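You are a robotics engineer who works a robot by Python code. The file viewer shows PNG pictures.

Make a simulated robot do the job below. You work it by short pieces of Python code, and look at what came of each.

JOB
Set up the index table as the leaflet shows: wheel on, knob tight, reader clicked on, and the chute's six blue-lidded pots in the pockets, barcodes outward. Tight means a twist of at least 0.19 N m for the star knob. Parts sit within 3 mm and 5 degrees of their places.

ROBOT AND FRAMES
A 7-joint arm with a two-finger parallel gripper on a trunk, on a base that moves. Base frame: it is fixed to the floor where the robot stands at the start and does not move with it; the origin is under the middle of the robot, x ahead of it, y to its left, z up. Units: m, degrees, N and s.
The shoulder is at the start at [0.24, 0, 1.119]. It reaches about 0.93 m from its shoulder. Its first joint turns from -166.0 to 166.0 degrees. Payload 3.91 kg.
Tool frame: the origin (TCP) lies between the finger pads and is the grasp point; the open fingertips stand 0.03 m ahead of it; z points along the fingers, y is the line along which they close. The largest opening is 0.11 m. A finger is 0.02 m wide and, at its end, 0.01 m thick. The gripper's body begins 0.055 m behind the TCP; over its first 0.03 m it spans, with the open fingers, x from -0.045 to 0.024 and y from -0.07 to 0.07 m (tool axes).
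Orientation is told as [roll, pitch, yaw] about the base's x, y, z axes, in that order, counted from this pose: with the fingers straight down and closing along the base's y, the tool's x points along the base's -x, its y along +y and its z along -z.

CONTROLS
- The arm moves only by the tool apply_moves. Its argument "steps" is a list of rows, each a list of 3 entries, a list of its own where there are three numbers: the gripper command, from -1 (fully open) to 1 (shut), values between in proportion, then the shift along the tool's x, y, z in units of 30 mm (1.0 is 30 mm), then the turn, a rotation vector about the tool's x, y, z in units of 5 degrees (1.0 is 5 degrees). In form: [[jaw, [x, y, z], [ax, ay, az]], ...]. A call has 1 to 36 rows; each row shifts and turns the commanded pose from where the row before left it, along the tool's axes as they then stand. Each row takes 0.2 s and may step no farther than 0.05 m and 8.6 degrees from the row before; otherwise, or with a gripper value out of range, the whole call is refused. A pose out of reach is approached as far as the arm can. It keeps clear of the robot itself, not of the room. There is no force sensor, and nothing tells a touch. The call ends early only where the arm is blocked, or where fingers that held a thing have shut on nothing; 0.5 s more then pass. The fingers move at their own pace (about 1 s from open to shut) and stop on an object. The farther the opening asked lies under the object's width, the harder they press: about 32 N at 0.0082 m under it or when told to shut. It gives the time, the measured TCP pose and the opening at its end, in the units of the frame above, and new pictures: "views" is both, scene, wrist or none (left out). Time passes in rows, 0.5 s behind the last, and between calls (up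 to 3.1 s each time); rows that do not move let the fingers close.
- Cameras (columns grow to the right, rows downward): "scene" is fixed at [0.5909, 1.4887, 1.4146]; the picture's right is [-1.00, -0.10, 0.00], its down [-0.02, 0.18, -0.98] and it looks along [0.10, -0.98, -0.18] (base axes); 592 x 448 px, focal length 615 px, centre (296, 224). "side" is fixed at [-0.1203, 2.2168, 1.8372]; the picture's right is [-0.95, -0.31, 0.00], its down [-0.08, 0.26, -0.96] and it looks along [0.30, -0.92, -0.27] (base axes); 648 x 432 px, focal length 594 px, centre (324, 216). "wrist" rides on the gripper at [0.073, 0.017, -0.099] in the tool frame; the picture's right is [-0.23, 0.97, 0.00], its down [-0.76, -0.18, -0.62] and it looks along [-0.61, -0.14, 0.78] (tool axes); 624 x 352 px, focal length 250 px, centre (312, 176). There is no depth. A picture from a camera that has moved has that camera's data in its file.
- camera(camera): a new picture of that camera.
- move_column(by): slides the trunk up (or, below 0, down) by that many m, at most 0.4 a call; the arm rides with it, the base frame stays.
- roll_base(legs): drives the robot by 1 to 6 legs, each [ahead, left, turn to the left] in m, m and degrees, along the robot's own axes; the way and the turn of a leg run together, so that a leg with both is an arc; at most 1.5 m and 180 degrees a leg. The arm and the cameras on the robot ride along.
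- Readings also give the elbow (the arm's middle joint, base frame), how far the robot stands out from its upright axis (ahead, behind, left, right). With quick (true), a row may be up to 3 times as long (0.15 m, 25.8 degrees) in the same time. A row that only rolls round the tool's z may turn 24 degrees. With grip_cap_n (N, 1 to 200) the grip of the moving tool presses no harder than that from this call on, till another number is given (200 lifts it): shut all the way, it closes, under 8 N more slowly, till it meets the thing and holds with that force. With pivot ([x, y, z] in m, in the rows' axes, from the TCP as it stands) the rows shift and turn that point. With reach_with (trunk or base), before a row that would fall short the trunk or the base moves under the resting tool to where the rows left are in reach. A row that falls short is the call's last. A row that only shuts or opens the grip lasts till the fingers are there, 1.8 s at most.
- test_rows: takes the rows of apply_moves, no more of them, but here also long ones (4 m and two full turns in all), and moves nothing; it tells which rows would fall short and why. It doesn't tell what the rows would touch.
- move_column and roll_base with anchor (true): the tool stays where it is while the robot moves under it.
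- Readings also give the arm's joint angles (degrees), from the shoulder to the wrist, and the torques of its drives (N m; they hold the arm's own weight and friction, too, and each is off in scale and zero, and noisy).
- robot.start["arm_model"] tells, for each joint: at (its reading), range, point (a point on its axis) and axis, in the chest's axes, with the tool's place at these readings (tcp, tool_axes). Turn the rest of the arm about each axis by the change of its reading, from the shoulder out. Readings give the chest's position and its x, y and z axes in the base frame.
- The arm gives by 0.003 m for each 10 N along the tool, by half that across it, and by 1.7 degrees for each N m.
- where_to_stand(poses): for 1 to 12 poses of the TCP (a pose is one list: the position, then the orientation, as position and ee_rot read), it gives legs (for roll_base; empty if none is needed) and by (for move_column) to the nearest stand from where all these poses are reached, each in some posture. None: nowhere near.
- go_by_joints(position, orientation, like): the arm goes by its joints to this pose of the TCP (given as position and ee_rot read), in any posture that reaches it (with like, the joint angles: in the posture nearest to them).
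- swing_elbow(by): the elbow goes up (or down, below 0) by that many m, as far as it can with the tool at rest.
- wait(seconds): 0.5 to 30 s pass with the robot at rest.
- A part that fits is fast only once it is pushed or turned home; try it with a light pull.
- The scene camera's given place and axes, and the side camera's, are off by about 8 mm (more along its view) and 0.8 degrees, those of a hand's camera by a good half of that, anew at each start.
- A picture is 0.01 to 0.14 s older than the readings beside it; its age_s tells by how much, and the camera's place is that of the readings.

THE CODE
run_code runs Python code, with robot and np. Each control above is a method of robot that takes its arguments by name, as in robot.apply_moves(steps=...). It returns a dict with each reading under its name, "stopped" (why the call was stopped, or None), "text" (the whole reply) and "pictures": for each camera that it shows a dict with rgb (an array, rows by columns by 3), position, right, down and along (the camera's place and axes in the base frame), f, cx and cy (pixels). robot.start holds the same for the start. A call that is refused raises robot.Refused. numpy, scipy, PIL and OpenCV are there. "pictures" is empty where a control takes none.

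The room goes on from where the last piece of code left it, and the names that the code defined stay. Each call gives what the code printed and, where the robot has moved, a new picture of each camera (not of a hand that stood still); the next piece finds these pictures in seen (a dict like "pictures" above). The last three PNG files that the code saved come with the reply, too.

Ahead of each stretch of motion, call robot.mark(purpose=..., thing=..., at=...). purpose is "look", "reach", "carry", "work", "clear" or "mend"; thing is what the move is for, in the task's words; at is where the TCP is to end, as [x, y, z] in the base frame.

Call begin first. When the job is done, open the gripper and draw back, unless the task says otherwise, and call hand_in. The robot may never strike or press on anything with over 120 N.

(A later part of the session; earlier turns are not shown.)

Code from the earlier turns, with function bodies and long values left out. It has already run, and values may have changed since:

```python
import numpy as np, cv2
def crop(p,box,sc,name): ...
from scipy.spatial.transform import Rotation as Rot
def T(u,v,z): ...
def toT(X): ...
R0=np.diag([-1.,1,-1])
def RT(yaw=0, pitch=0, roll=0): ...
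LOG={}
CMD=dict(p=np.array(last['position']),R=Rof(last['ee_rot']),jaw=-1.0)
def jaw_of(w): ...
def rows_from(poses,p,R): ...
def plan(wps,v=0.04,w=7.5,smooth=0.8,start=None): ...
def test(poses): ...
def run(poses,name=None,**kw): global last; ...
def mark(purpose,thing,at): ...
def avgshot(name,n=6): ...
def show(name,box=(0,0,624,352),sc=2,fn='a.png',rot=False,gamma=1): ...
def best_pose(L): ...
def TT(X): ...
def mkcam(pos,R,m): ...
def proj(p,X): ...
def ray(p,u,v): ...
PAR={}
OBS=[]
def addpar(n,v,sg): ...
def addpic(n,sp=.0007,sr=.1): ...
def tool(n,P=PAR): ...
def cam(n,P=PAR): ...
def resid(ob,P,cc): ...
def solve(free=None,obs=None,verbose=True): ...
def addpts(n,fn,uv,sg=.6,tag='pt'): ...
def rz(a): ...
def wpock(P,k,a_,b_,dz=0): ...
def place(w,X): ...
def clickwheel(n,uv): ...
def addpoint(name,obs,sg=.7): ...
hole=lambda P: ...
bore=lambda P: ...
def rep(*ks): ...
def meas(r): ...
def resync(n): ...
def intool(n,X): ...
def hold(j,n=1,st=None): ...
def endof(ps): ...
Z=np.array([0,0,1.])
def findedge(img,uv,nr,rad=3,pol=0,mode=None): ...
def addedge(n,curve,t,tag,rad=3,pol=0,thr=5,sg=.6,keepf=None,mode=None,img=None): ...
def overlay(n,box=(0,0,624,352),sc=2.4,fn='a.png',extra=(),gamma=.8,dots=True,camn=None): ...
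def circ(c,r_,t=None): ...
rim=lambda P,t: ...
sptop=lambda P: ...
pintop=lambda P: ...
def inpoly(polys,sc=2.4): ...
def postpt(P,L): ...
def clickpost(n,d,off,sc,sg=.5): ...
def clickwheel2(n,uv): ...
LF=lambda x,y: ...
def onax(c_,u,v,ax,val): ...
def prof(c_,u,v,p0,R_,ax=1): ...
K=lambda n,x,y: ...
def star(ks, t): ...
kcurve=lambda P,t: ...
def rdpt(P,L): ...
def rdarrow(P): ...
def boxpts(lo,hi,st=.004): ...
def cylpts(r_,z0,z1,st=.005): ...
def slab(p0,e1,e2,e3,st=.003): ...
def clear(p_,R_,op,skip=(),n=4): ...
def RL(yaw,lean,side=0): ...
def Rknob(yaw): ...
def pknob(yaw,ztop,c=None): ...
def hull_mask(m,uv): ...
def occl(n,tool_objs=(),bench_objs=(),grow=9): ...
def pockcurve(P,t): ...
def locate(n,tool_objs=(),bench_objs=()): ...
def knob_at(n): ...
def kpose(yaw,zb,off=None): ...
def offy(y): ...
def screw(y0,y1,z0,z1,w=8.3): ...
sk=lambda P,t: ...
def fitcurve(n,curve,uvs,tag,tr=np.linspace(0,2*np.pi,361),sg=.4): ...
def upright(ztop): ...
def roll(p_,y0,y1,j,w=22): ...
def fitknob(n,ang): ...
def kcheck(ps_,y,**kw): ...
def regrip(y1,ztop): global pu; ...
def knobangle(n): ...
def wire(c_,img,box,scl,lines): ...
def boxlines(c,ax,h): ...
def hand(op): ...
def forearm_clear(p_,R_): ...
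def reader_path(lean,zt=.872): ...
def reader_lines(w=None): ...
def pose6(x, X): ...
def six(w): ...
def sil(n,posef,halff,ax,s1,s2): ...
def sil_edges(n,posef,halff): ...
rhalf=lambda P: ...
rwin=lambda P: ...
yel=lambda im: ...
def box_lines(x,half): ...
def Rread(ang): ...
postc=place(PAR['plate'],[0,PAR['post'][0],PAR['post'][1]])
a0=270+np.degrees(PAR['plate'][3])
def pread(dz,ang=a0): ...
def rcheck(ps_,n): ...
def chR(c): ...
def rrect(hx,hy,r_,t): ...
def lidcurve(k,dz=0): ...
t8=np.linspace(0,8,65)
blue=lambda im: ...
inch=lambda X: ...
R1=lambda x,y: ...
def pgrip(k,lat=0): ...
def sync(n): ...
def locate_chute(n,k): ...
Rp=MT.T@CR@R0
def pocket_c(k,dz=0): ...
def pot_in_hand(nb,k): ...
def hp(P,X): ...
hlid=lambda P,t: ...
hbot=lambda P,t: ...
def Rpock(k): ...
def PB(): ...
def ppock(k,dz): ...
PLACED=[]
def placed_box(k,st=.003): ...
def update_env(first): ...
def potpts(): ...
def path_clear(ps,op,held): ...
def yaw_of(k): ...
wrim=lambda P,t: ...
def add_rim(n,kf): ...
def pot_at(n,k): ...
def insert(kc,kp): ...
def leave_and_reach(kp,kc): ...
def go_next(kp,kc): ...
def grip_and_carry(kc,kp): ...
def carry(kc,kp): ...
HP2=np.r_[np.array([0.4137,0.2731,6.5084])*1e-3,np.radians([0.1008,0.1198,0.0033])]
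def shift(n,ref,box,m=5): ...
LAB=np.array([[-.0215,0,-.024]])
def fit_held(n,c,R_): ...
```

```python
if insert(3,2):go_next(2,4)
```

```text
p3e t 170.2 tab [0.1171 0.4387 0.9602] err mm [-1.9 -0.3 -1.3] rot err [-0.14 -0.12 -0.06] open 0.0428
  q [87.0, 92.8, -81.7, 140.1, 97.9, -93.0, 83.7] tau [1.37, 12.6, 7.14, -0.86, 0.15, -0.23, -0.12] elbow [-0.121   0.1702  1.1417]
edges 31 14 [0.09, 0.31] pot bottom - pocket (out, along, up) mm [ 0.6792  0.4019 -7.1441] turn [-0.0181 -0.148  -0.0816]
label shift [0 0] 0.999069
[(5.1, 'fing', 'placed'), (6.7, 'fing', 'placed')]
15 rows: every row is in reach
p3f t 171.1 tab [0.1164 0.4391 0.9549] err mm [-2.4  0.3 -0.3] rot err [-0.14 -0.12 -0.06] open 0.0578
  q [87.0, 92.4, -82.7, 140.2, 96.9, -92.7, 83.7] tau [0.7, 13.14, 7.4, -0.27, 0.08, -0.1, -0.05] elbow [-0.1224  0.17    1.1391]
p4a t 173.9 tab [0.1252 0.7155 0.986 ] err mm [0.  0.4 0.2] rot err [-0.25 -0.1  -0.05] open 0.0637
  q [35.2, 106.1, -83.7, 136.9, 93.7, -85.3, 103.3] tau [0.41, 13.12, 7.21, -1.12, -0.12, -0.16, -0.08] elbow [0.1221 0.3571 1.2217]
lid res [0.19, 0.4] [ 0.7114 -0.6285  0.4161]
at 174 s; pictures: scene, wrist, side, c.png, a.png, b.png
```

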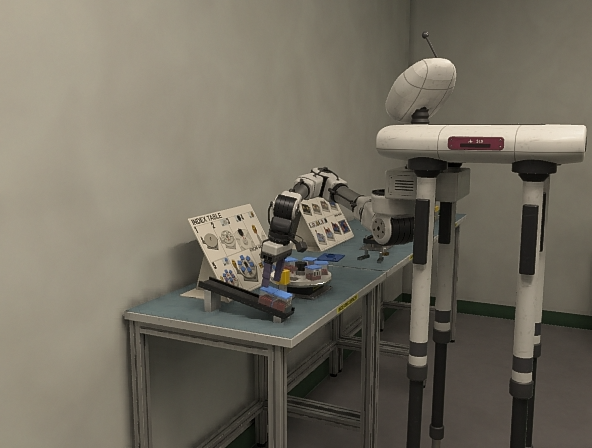

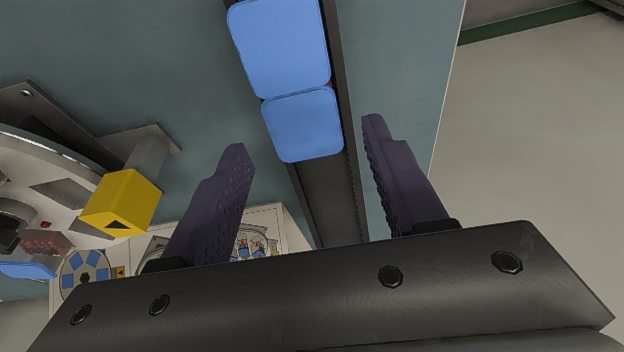

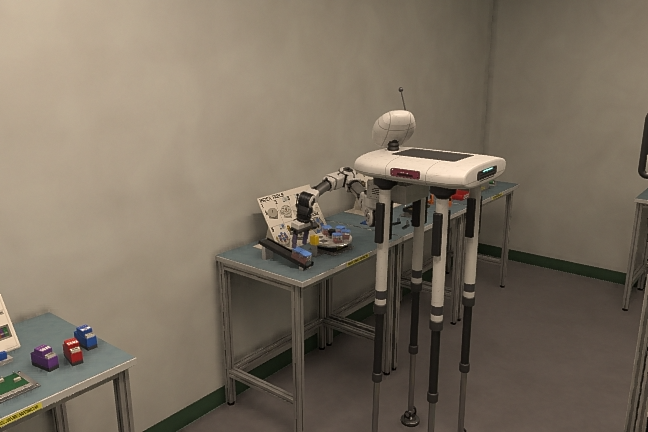

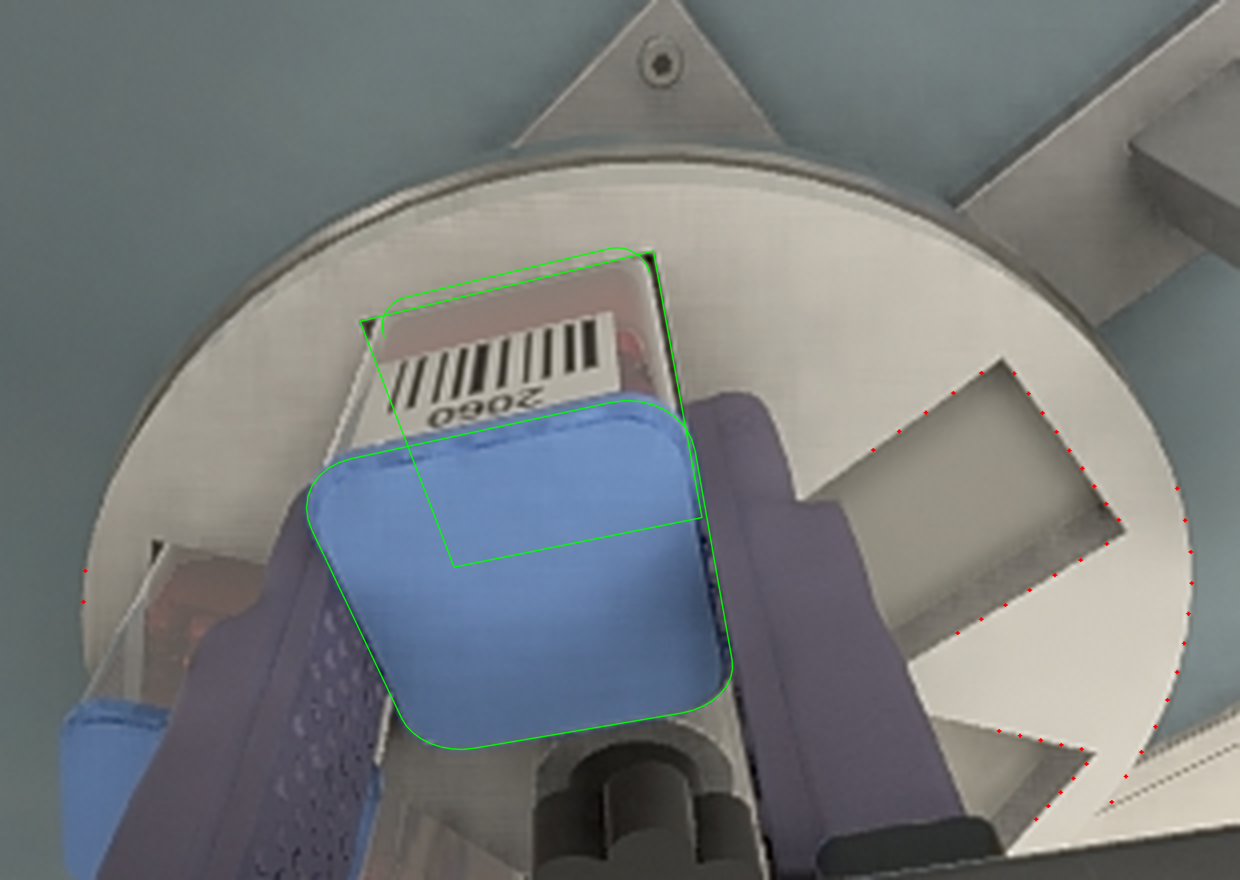

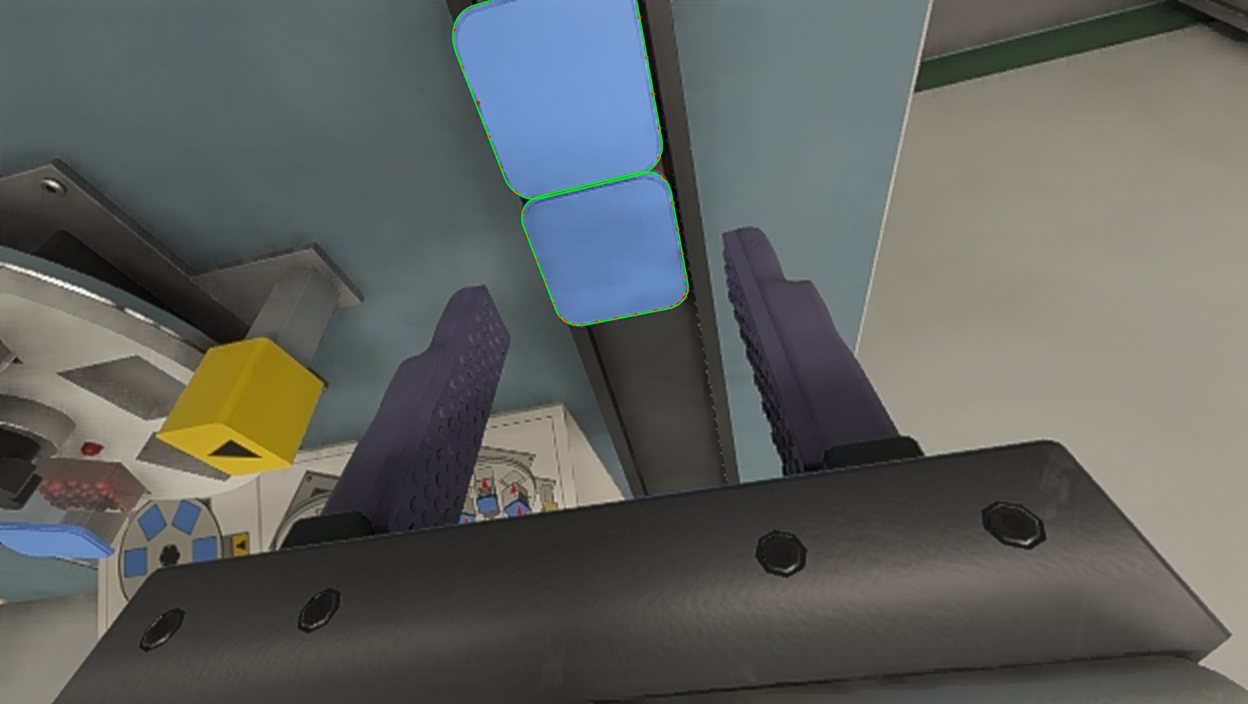

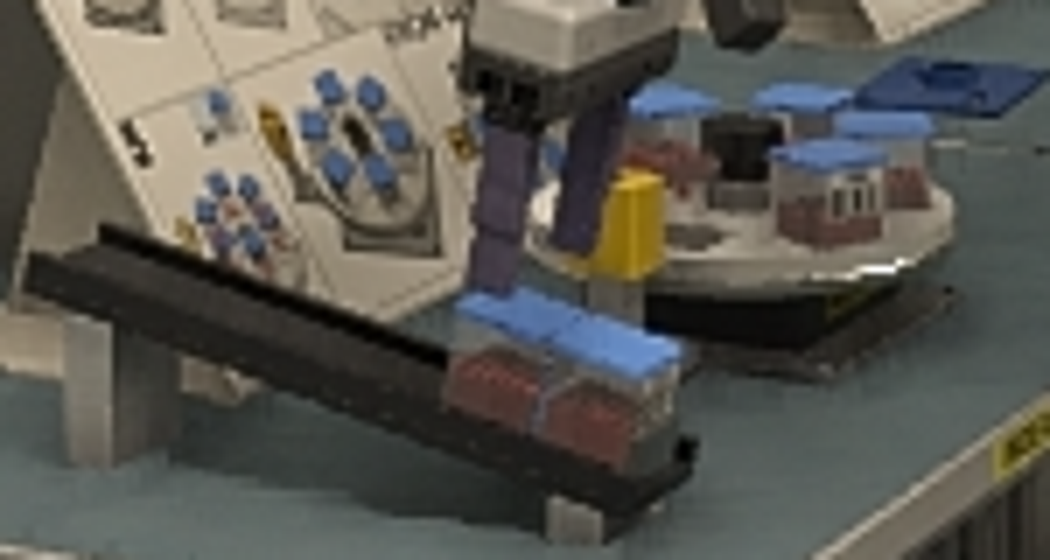

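```python
e=grip_and_carry(4,1)
```

```text
p4b t 176.4 tab [0.1323 0.7137 0.9449] err mm [-2.1 -0.8  0.1] rot err [-0.12 -0.04 -0.13] open 0.0425
  q [34.5, 103.9, -90.5, 136.7, 87.4, -82.3, 103.8] tau [0.79, 14.02, 7.88, -1.51, -0.15, -0.16, -0.06] elbow [0.1312 0.3593 1.2035]
at grip: lid centre in tool [-0.3369  1.1464  6.4341] turn [-0.0401 -0.0027 -0.027 ] [0.75, 0.43]
[(8.8, 'pot', 'placed'), (13.9, 'fing', 'placed'), (14.0, 'fing', 'placed'), (23.4, 'pot', 'reader')]
18 rows: every row is in reach
p4d t 180.5 tab [0.1764 0.4763 0.9706] err mm [-1.9  1.2 -0.7] rot err [ 0.02 -0.22  0.14] open 0.0425
  q [75.3, 103.3, -86.2, 130.6, 102.6, -84.0, 145.2] tau [0.5, 13.66, 8.38, -1.48, -0.02, -0.05, -0.07] elbow [-0.0556  0.1994  1.2037]
label [0.25 1.25] 0.977 held [-0.1243  0.2115  6.2523] [-0.0032 -0.0079 -0.006 ] bottom [-0.1314  0.1072 58.011 ] [0.2, 0.0]
edges 26 12 [0.07, 0.1] pot bottom - pocket (out, along, up) mm [-0.0819  0.9074  2.0561] turn [ 0.0767 -0.1599  0.084 ]
at 180 s; pictures: scene, wrist, side, a.png
```

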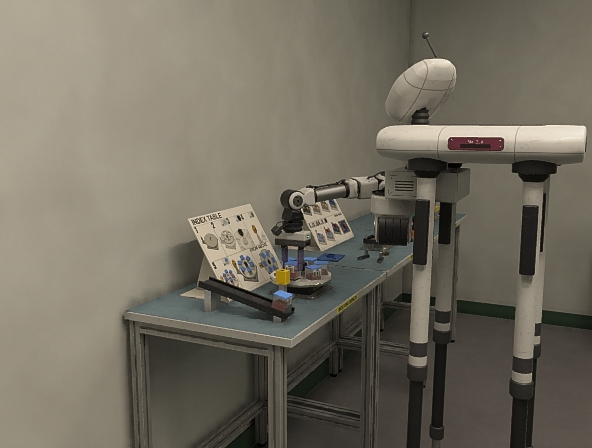

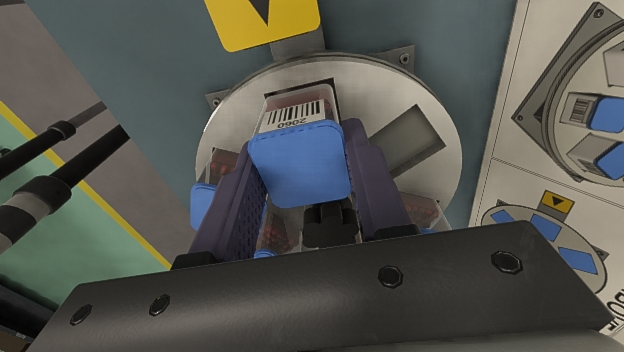

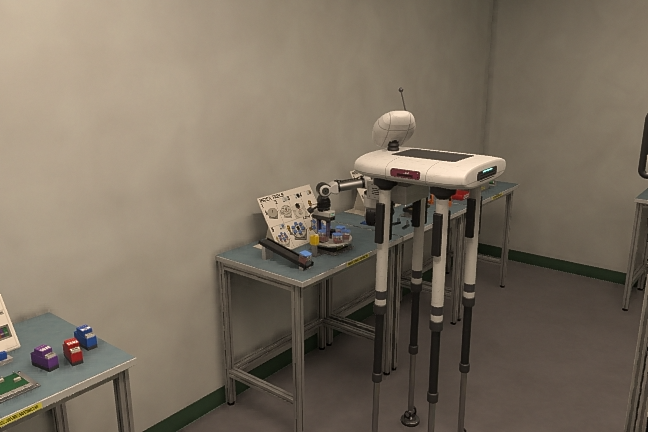

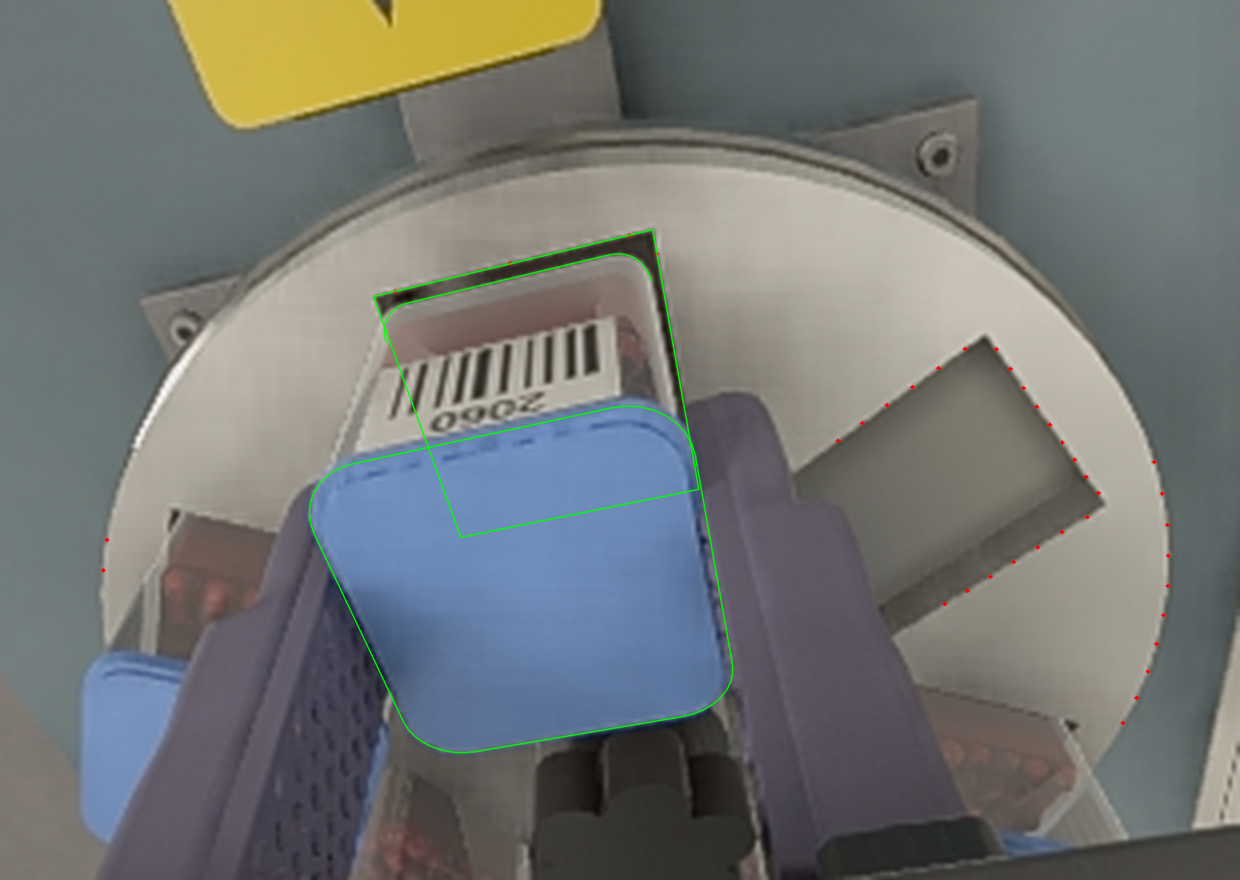

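```python
if insert(4,1):go_next(1,5)
```

```text
p4e t 181.5 tab [0.1778 0.4758 0.9616] err mm [-0.5  0.4 -0.1] rot err [-0.11 -0.28  0.14] open 0.0425
  q [75.1, 102.8, -87.3, 130.8, 101.4, -83.5, 145.5] tau [1.28, 13.28, 8.2, -0.57, 0.13, -0.23, 0.02] elbow [-0.0525  0.195   1.1991]
edges 21 12 [0.07, 0.1] pot bottom - pocket (out, along, up) mm [ 0.0343  0.4582 -6.2423] turn [ 0.0291 -0.2037  0.0384]
label shift [0 0] 0.9977044
[(5.8, 'fing', 'placed'), (6.8, 'fing', 'placed')]
19 rows: every row is in reach
p4f t 182.6 tab [0.1764 0.4758 0.9562] err mm [-1.8  0.9  0.8] rot err [-0.08 -0.19  0.14] open 0.0578
  q [74.8, 103.0, -88.6, 131.0, 100.7, -82.5, 145.7] tau [1.05, 13.1, 8.37, -1.22, 0.17, -0.18, -0.09] elbow [-0.0537  0.1964  1.2014]
p5a t 186.3 tab [0.0809 0.7162 0.9774] err mm [0.5 1.1 1. ] rot err [-0.02  0.24 -0.33] open 0.0638
  q [32.9, 104.0, -82.5, 142.8, 93.4, -87.7, 111.6] tau [0.66, 12.31, 6.64, -1.56, -0.21, -0.25, -0.02] elbow [0.1327 0.3676 1.2101]
lid res [0.19] [ 0.8849 -1.0791  0.3562]
at 186 s; pictures: scene, wrist, side, c.png, a.png, b.png
```

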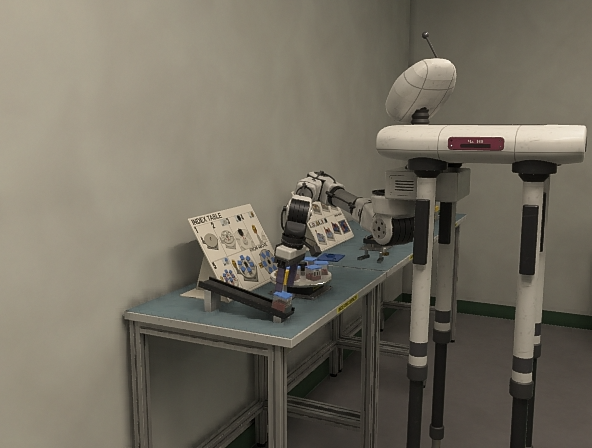

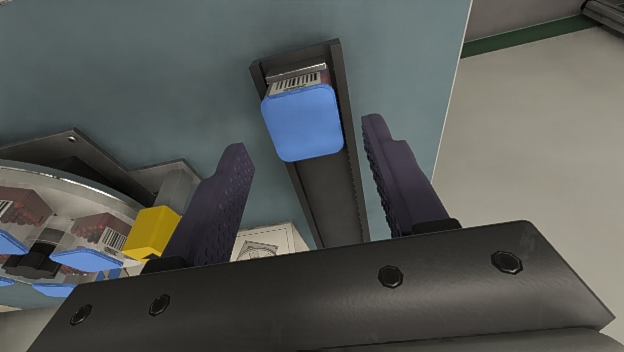

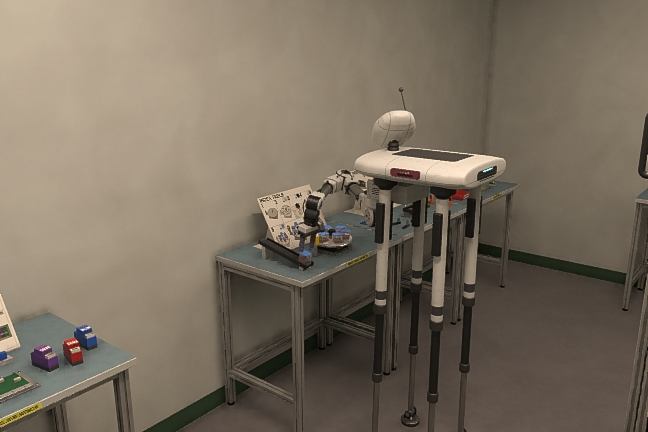

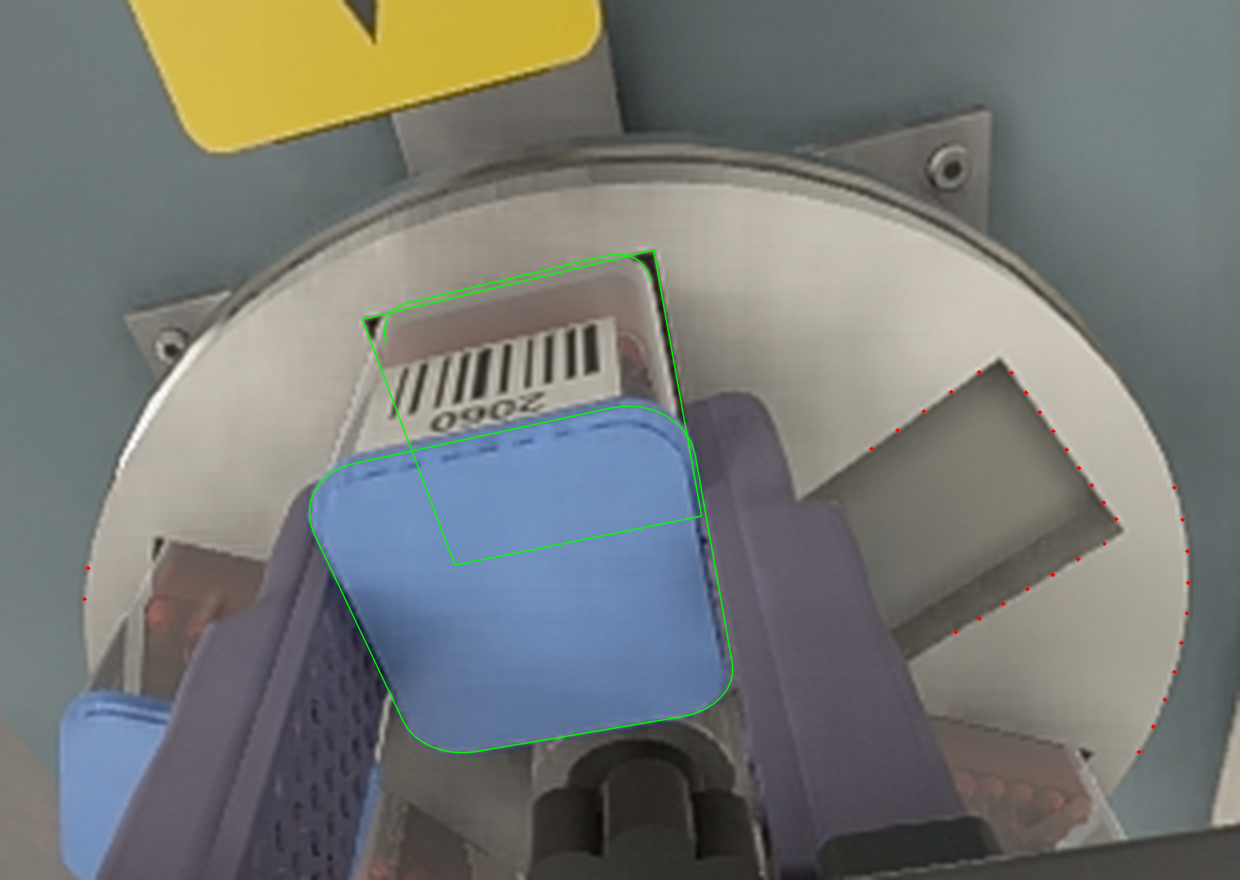

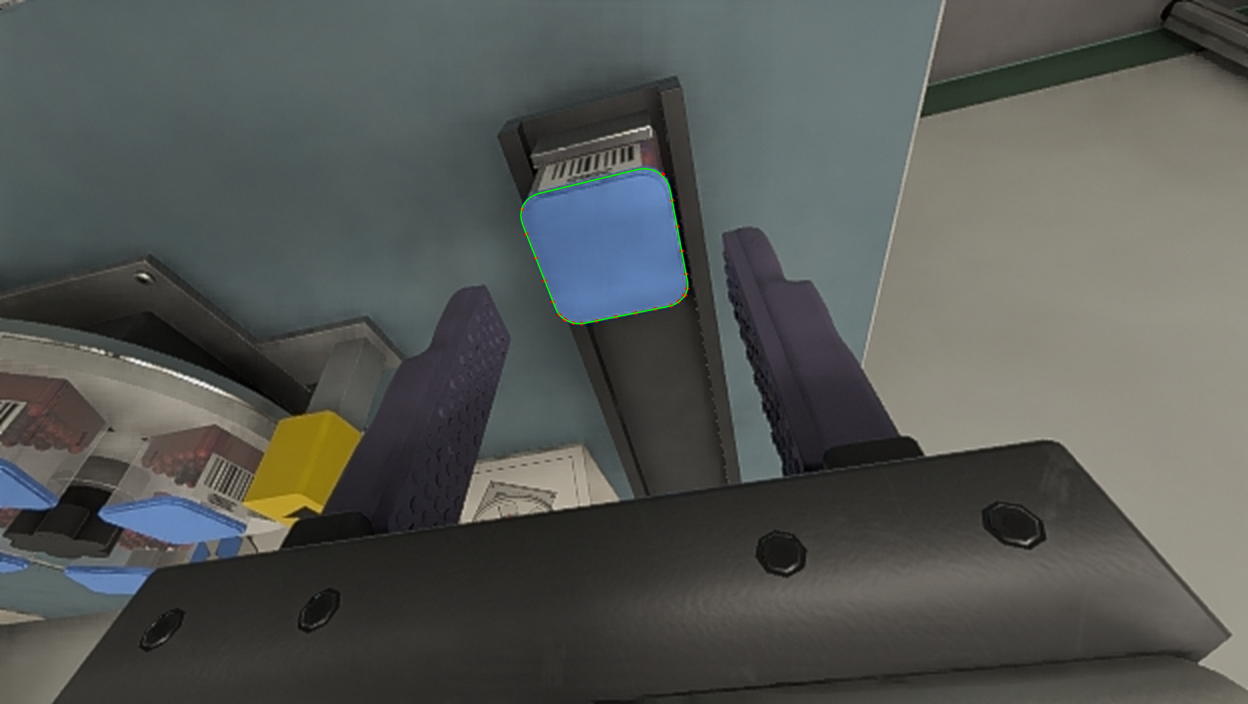

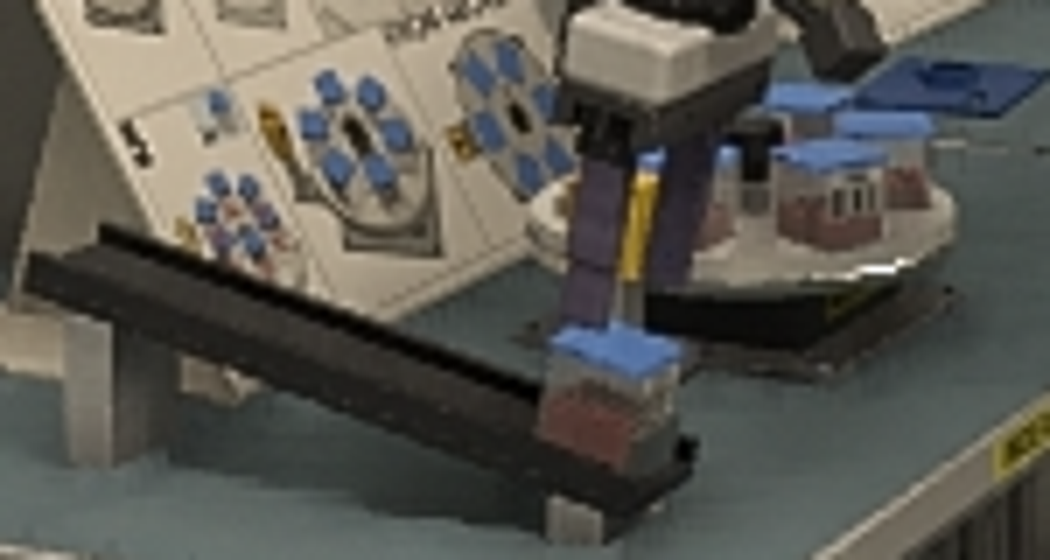

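```python
up=pgrip(5)-.058*Rp[:,2]-.008*Rp[:,0];over=ppock(0,.056);a_,b_=toT(up),toT(over);m1=a_+(b_-a_)*.25;m1[2]=1.036;m2=a_+(b_-a_)*.88;m2[2]=1.04
Rx=Rot.from_euler('z',1.5,degrees=True).as_matrix()@Rpock(0)
t_=robot.test_rows(steps=rows_from([(pgrip(5),Rp,1),(up,Rp,1),(TT(m1),RL(42,9.6),1),(TT((m1+m2)/2),RL(115,5),1),(TT(m2),RL(193,1),1),(over,Rx,1),(ppock(0,-.013),Rx,1)],CMD['p'],CMD['R']));print(t_['text'])
if 'every row' in t_['text']:e=grip_and_carry(5,0)
```

```text
every row is in reach
p5b t 188.7 tab [0.0879 0.715  0.9337] err mm [-1.5  0.5 -1.6] rot err [-0.06 -0.17 -0.01] open 0.0434
  q [32.4, 101.7, -90.6, 143.2, 85.1, -84.7, 112.0] tau [0.57, 12.98, 6.49, -0.67, -0.05, -0.33, -0.12] elbow [0.1391 0.3693 1.1933]
at grip: lid centre in tool [-1.1795  0.07    6.2518] turn [0.0367 0.1969 0.075 ] [0.09]
[(8.8, 'pot', 'placed'), (14.6, 'fing', 'placed'), (14.6, 'fing', 'placed'), (21.7, 'pot', 'reader')]
32 rows: every row is in reach
p5d t 195.6 tab [0.2397 0.4429 0.9713] err mm [-0.3  1.5  0.1] rot err [-0.3  -0.05  0.04] open 0.0431
  q [70.6, 92.1, -82.4, 117.8, 95.2, -96.0, -162.2] tau [1.13, 15.67, 8.49, 0.09, 0.03, -0.03, -0.08] elbow [-0.0285  0.2001  1.135 ]
label [0.75 2.75] 0.979 held [-0.9534  0.2512  6.1292] [-0.0119  0.1782  0.0177] bottom [-0.7925  0.131  57.8876] [0.19, 0.01]
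edges 1 4 [0.0, 0.06] pot bottom - pocket (out, along, up) mm [0.4558 0.2487 2.6135] turn [-0.3106 -0.0235  0.0364]
at 196 s; pictures: scene, wrist, side, a.png
```

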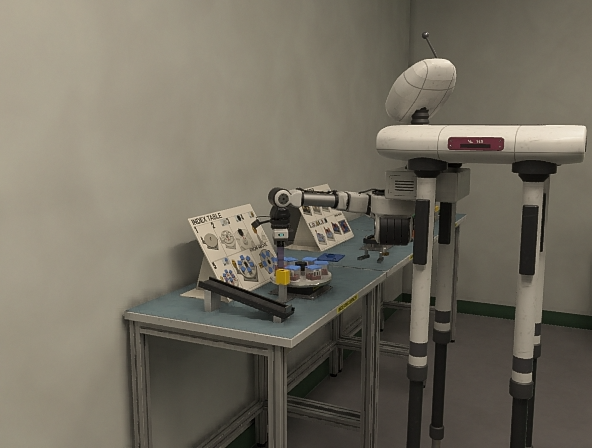

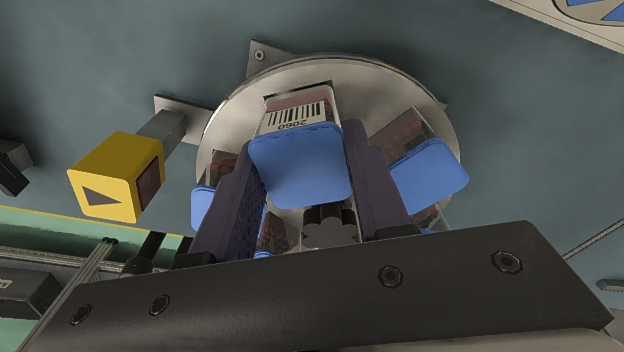

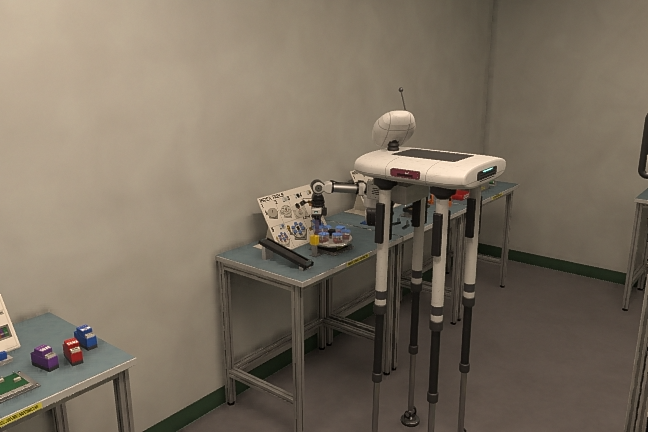

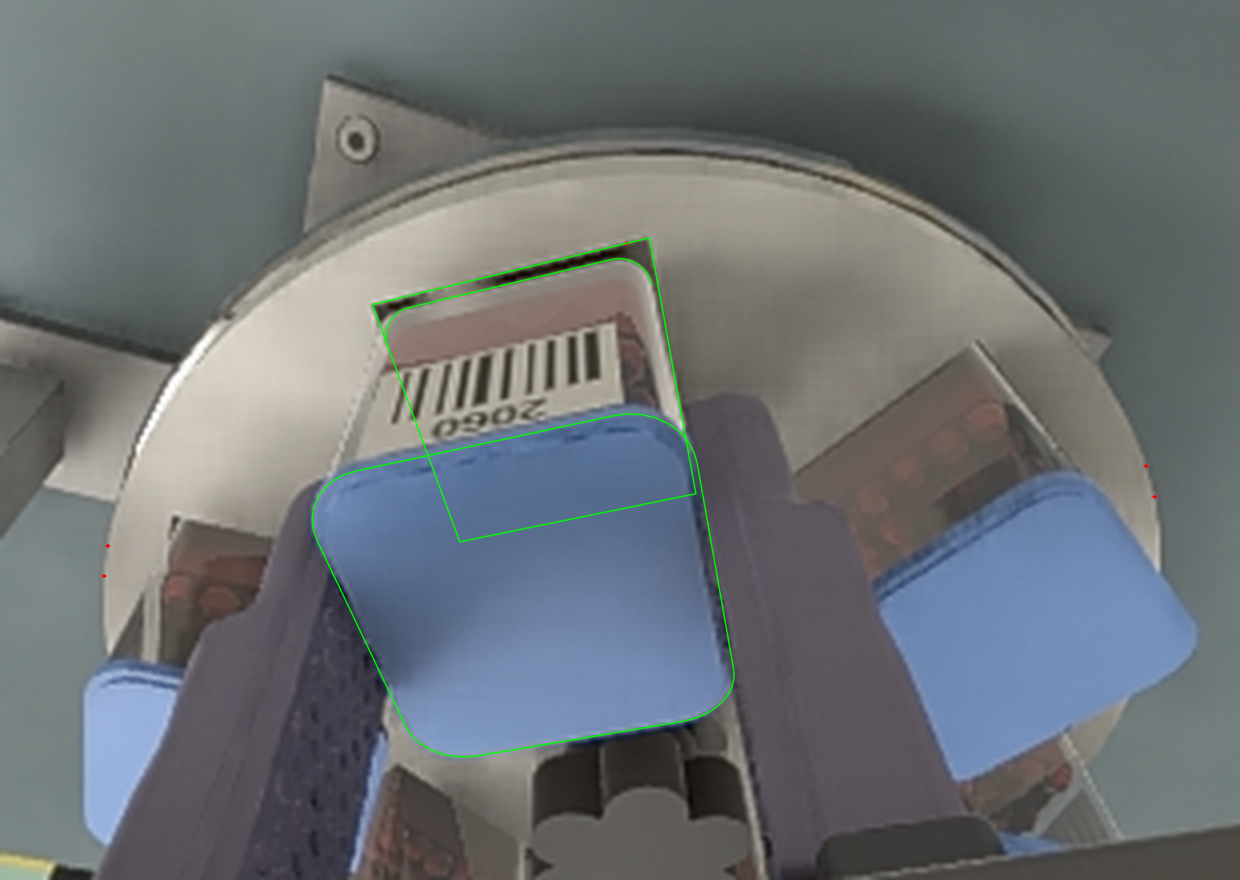

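```python
if insert(5,0):
    p0=ppock(0,-.0128);ps=[(ppock(0,-.0105),CMD['R'],1),(p0,CMD['R'],1)];ps+=hold(jaw_of(.058),1,ps[-1])
    run(ps,'p5f');addpic('p5f');PLACED.append(0);update_env(6)
    end=T(.205,.42,1.075)
    ps=plan([(p0+.04*Z,None,jaw_of(.058),.022),(end,RT(195),-1,.03)],smooth=.6);print(path_clear(ps,None,False));test(ps)
    mark("clear","blue-lidded pot",end)
    run(ps,'end',grip_cap_n=200);avgshot('end',4);addpic('end')
    show('end',sc=2.4,gamma=.8);crop(robot.camera(camera='scene')['pictures']['scene'],(255,240,345,305),12,'b.png')
```

```text
p5e t 196.7 tab [0.2392 0.4412 0.9605] err mm [-1.  0. -1.] rot err [0.29 0.07 0.13] open 0.0431
  q [70.9, 91.1, -83.3, 117.9, 94.4, -95.5, -162.5] tau [1.07, 15.33, 9.21, 0.47, 0.02, -0.06, 0.01] elbow [-0.0271  0.1983  1.1273]
edges 0 5 [0.11] pot bottom - pocket (out, along, up) mm [-0.4993  0.4097 -7.1627] turn [0.2495 0.0812 0.0788]
label shift [0 0] 0.9976031
p5f t 197.8 tab [0.2393 0.4405 0.9549] err mm [-1.1 -0.7 -0.3] rot err [0.19 0.06 0.14] open 0.0579
  q [70.9, 90.6, -84.0, 118.0, 93.6, -95.2, -162.5] tau [0.68, 15.45, 9.38, -0.12, 0.2, -0.22, -0.04] elbow [-0.027   0.1974  1.1281]
[(6.9, 'fing', 'placed'), (6.9, 'fing', 'placed')]
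7 rows: every row is in reach
end t 199.6 tab [0.2045 0.4201 1.0741] err mm [-0.5  0.3 -0.9] rot err [ 0.47 -0.34  0.06] open 0.1101
  q [76.8, 99.7, -70.3, 118.3, 108.6, -101.8, -149.2] tau [0.38, 15.27, 8.3, -2.15, 0.1, -0.28, -0.09] elbow [-0.062   0.1903  1.1898]
at 200 s; pictures: scene, wrist, side, c.png, a.png, b.png
```

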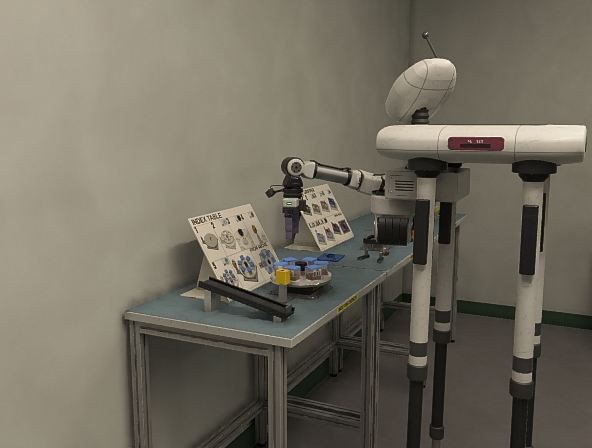

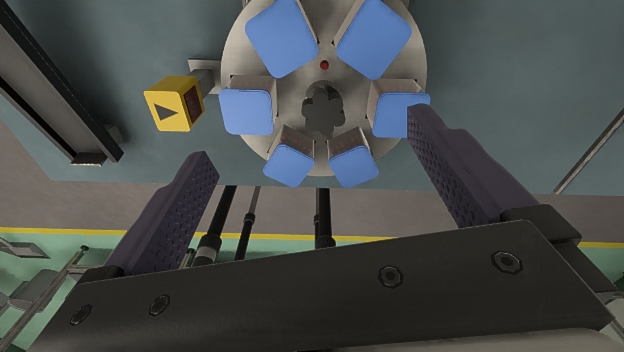

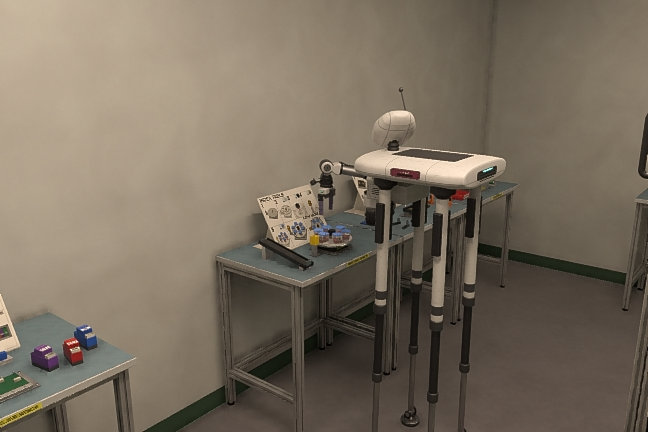

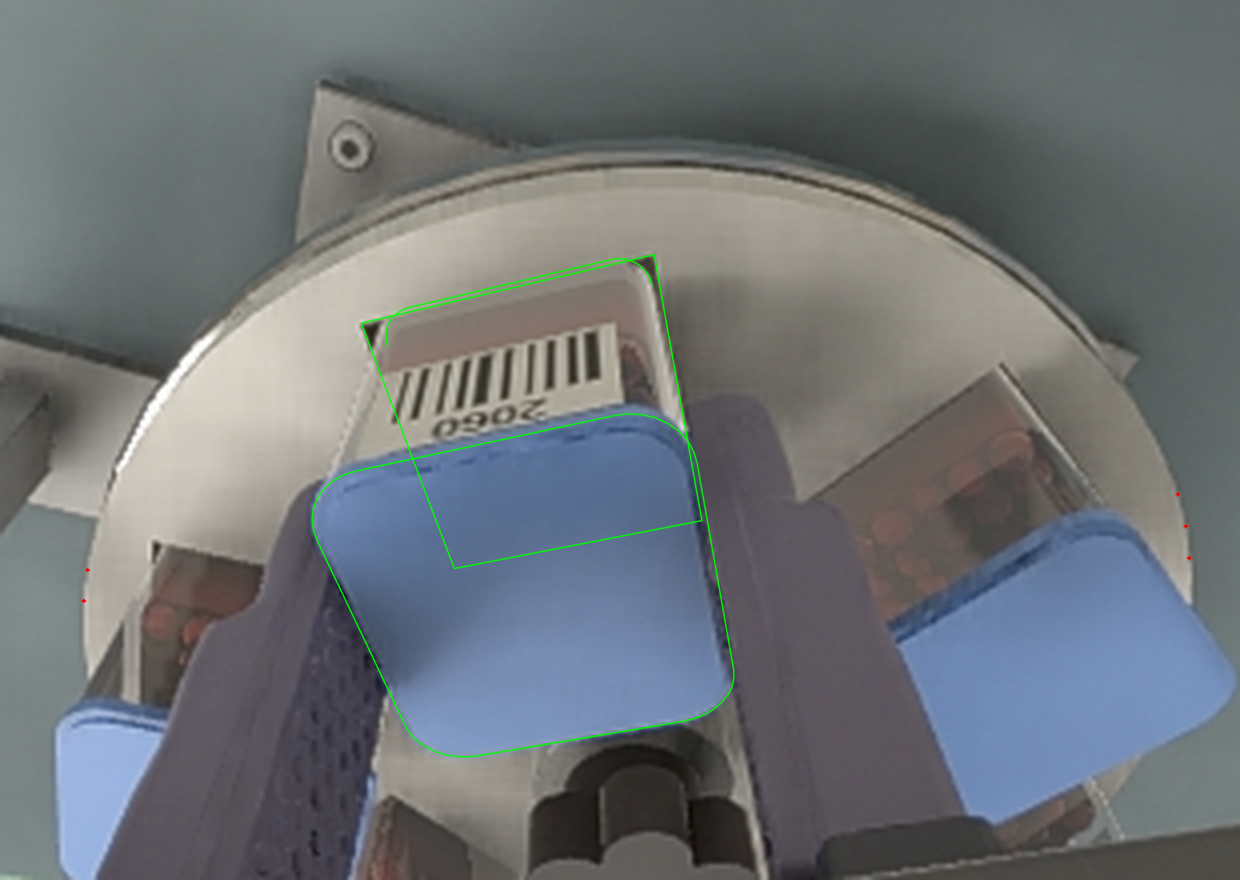

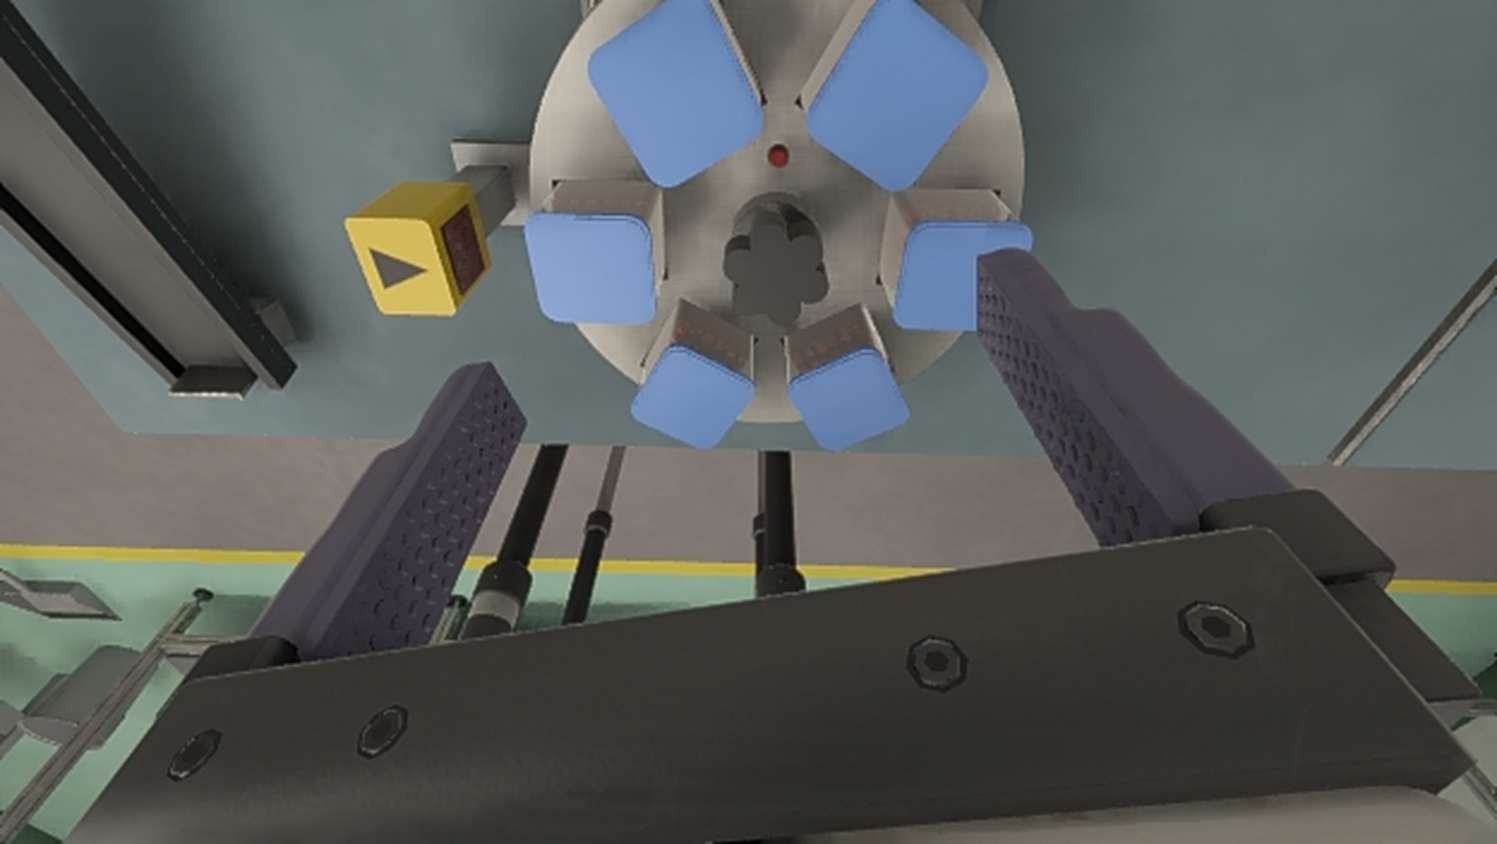

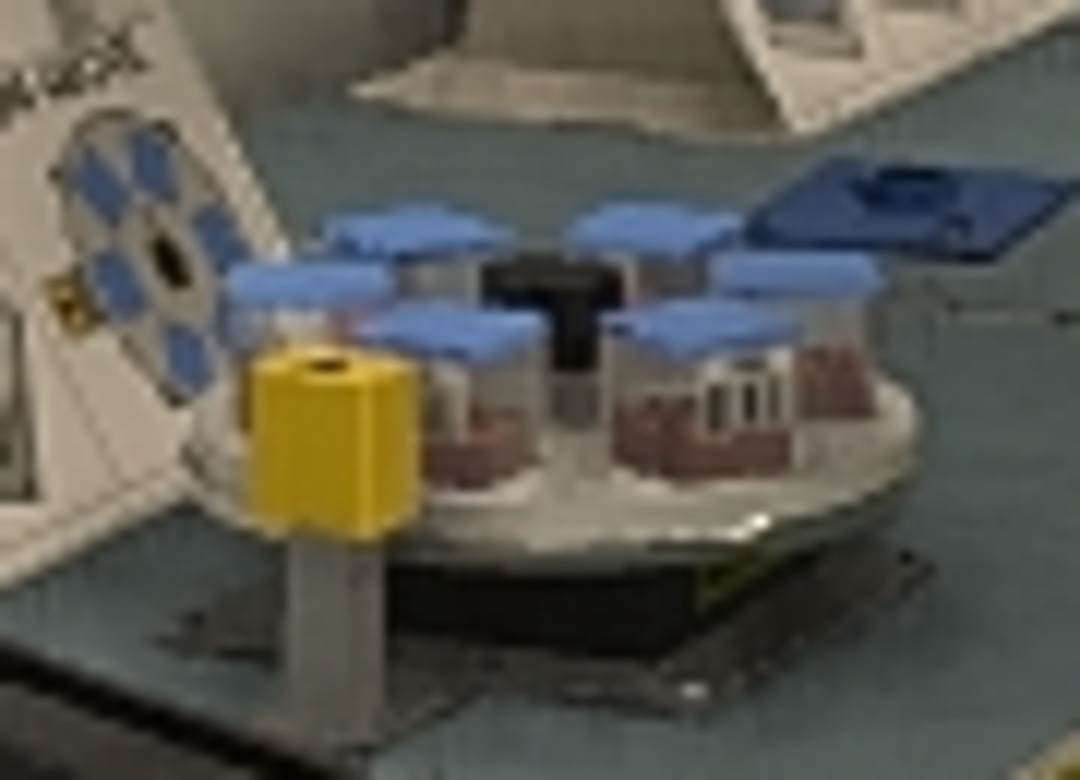

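```python
n='end';addpts(n,pintop,[(778/2.4,158/2.4)],.5,'pintop');add_rim(n,occl(n,[],[placed_box(q,1) for q in PLACED]));solve(['@end'],[ob for ob in OBS if ob[0]==n],verbose=False)
ex=[]
for k in range(6):
    a_k=PAR['wheel2'][3]+np.radians(30+60*k);addpar('fl',np.r_[pocket_c(k,.0385),a_k],[.002,.002,.003,.05]);cv=lambda P,t:place(P['fl'],rrect(*P['lid'][1:4],t))
    t=np.arange(.1,8,.2);X=cv(PAR,t);d=cv(PAR,t+1e-3)-X;far=((toT(cam(n)['position'])-X)[:,:2]*np.stack([d[:,1],-d[:,0]],-1)).sum(1)<0
    for rad in(2.5,1.5):
        addedge(n,cv,t[far],'fl',rad=rad,thr=8,keepf=occl(n),sg=.4);ob=[o_ for o_ in OBS if o_[5]=='fl'];solve(['fl'],ob,verbose=False)
    print('pocket',k,'lid offset mm',np.round((PAR['fl'][:3]-pocket_c(k))*1e3,1),'turn',round(np.degrees(PAR['fl'][3]-a_k),1));ex.append(cv(PAR,t8))
OBS[:]=[o_ for o_ in OBS if o_[5]!='fl']
ex.append(fitknob(n,14.6))
ex+=box_lines(np.r_[postc+[0,0,.042],np.radians(a0)],(np.array([.014,.018,.021]),0,np.array([0,0,-.021])))
overlay(n,(130,0,450,200),4.5,extra=ex,dots=False)
```

```text
pocket 0 lid offset mm [-0.9  0.1 38.1] turn -0.2
pocket 1 lid offset mm [-1.2  0.6 38.3] turn -0.3
pocket 2 lid offset mm [-1.  -0.2 38.6] turn 0.0
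pocket 3 lid offset mm [-0.1 -0.5 38.6] turn 0.3
pocket 4 lid offset mm [-0.6 -0.8 38.5] turn -1.0
pocket 5 lid offset mm [-0.3  0.  38.2] turn -0.3
knob top over plate [-0.0369  0.3003 51.9885] angle 14.8 hand 195.03 res 0.19
at 200 s; pictures: a.png
```

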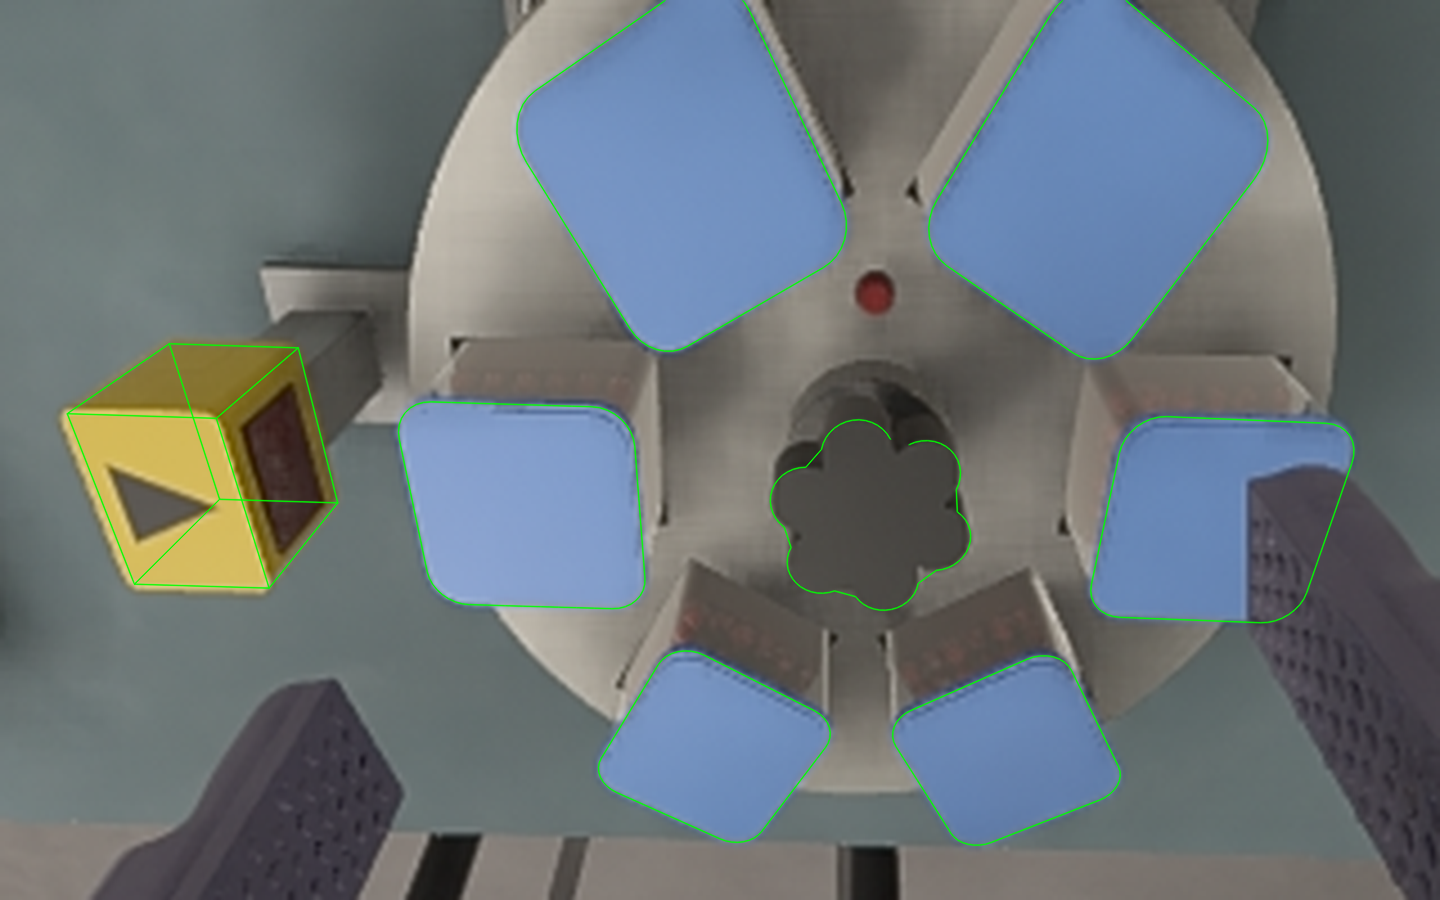

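Request:
hand_in()

```text
Handed in.
```

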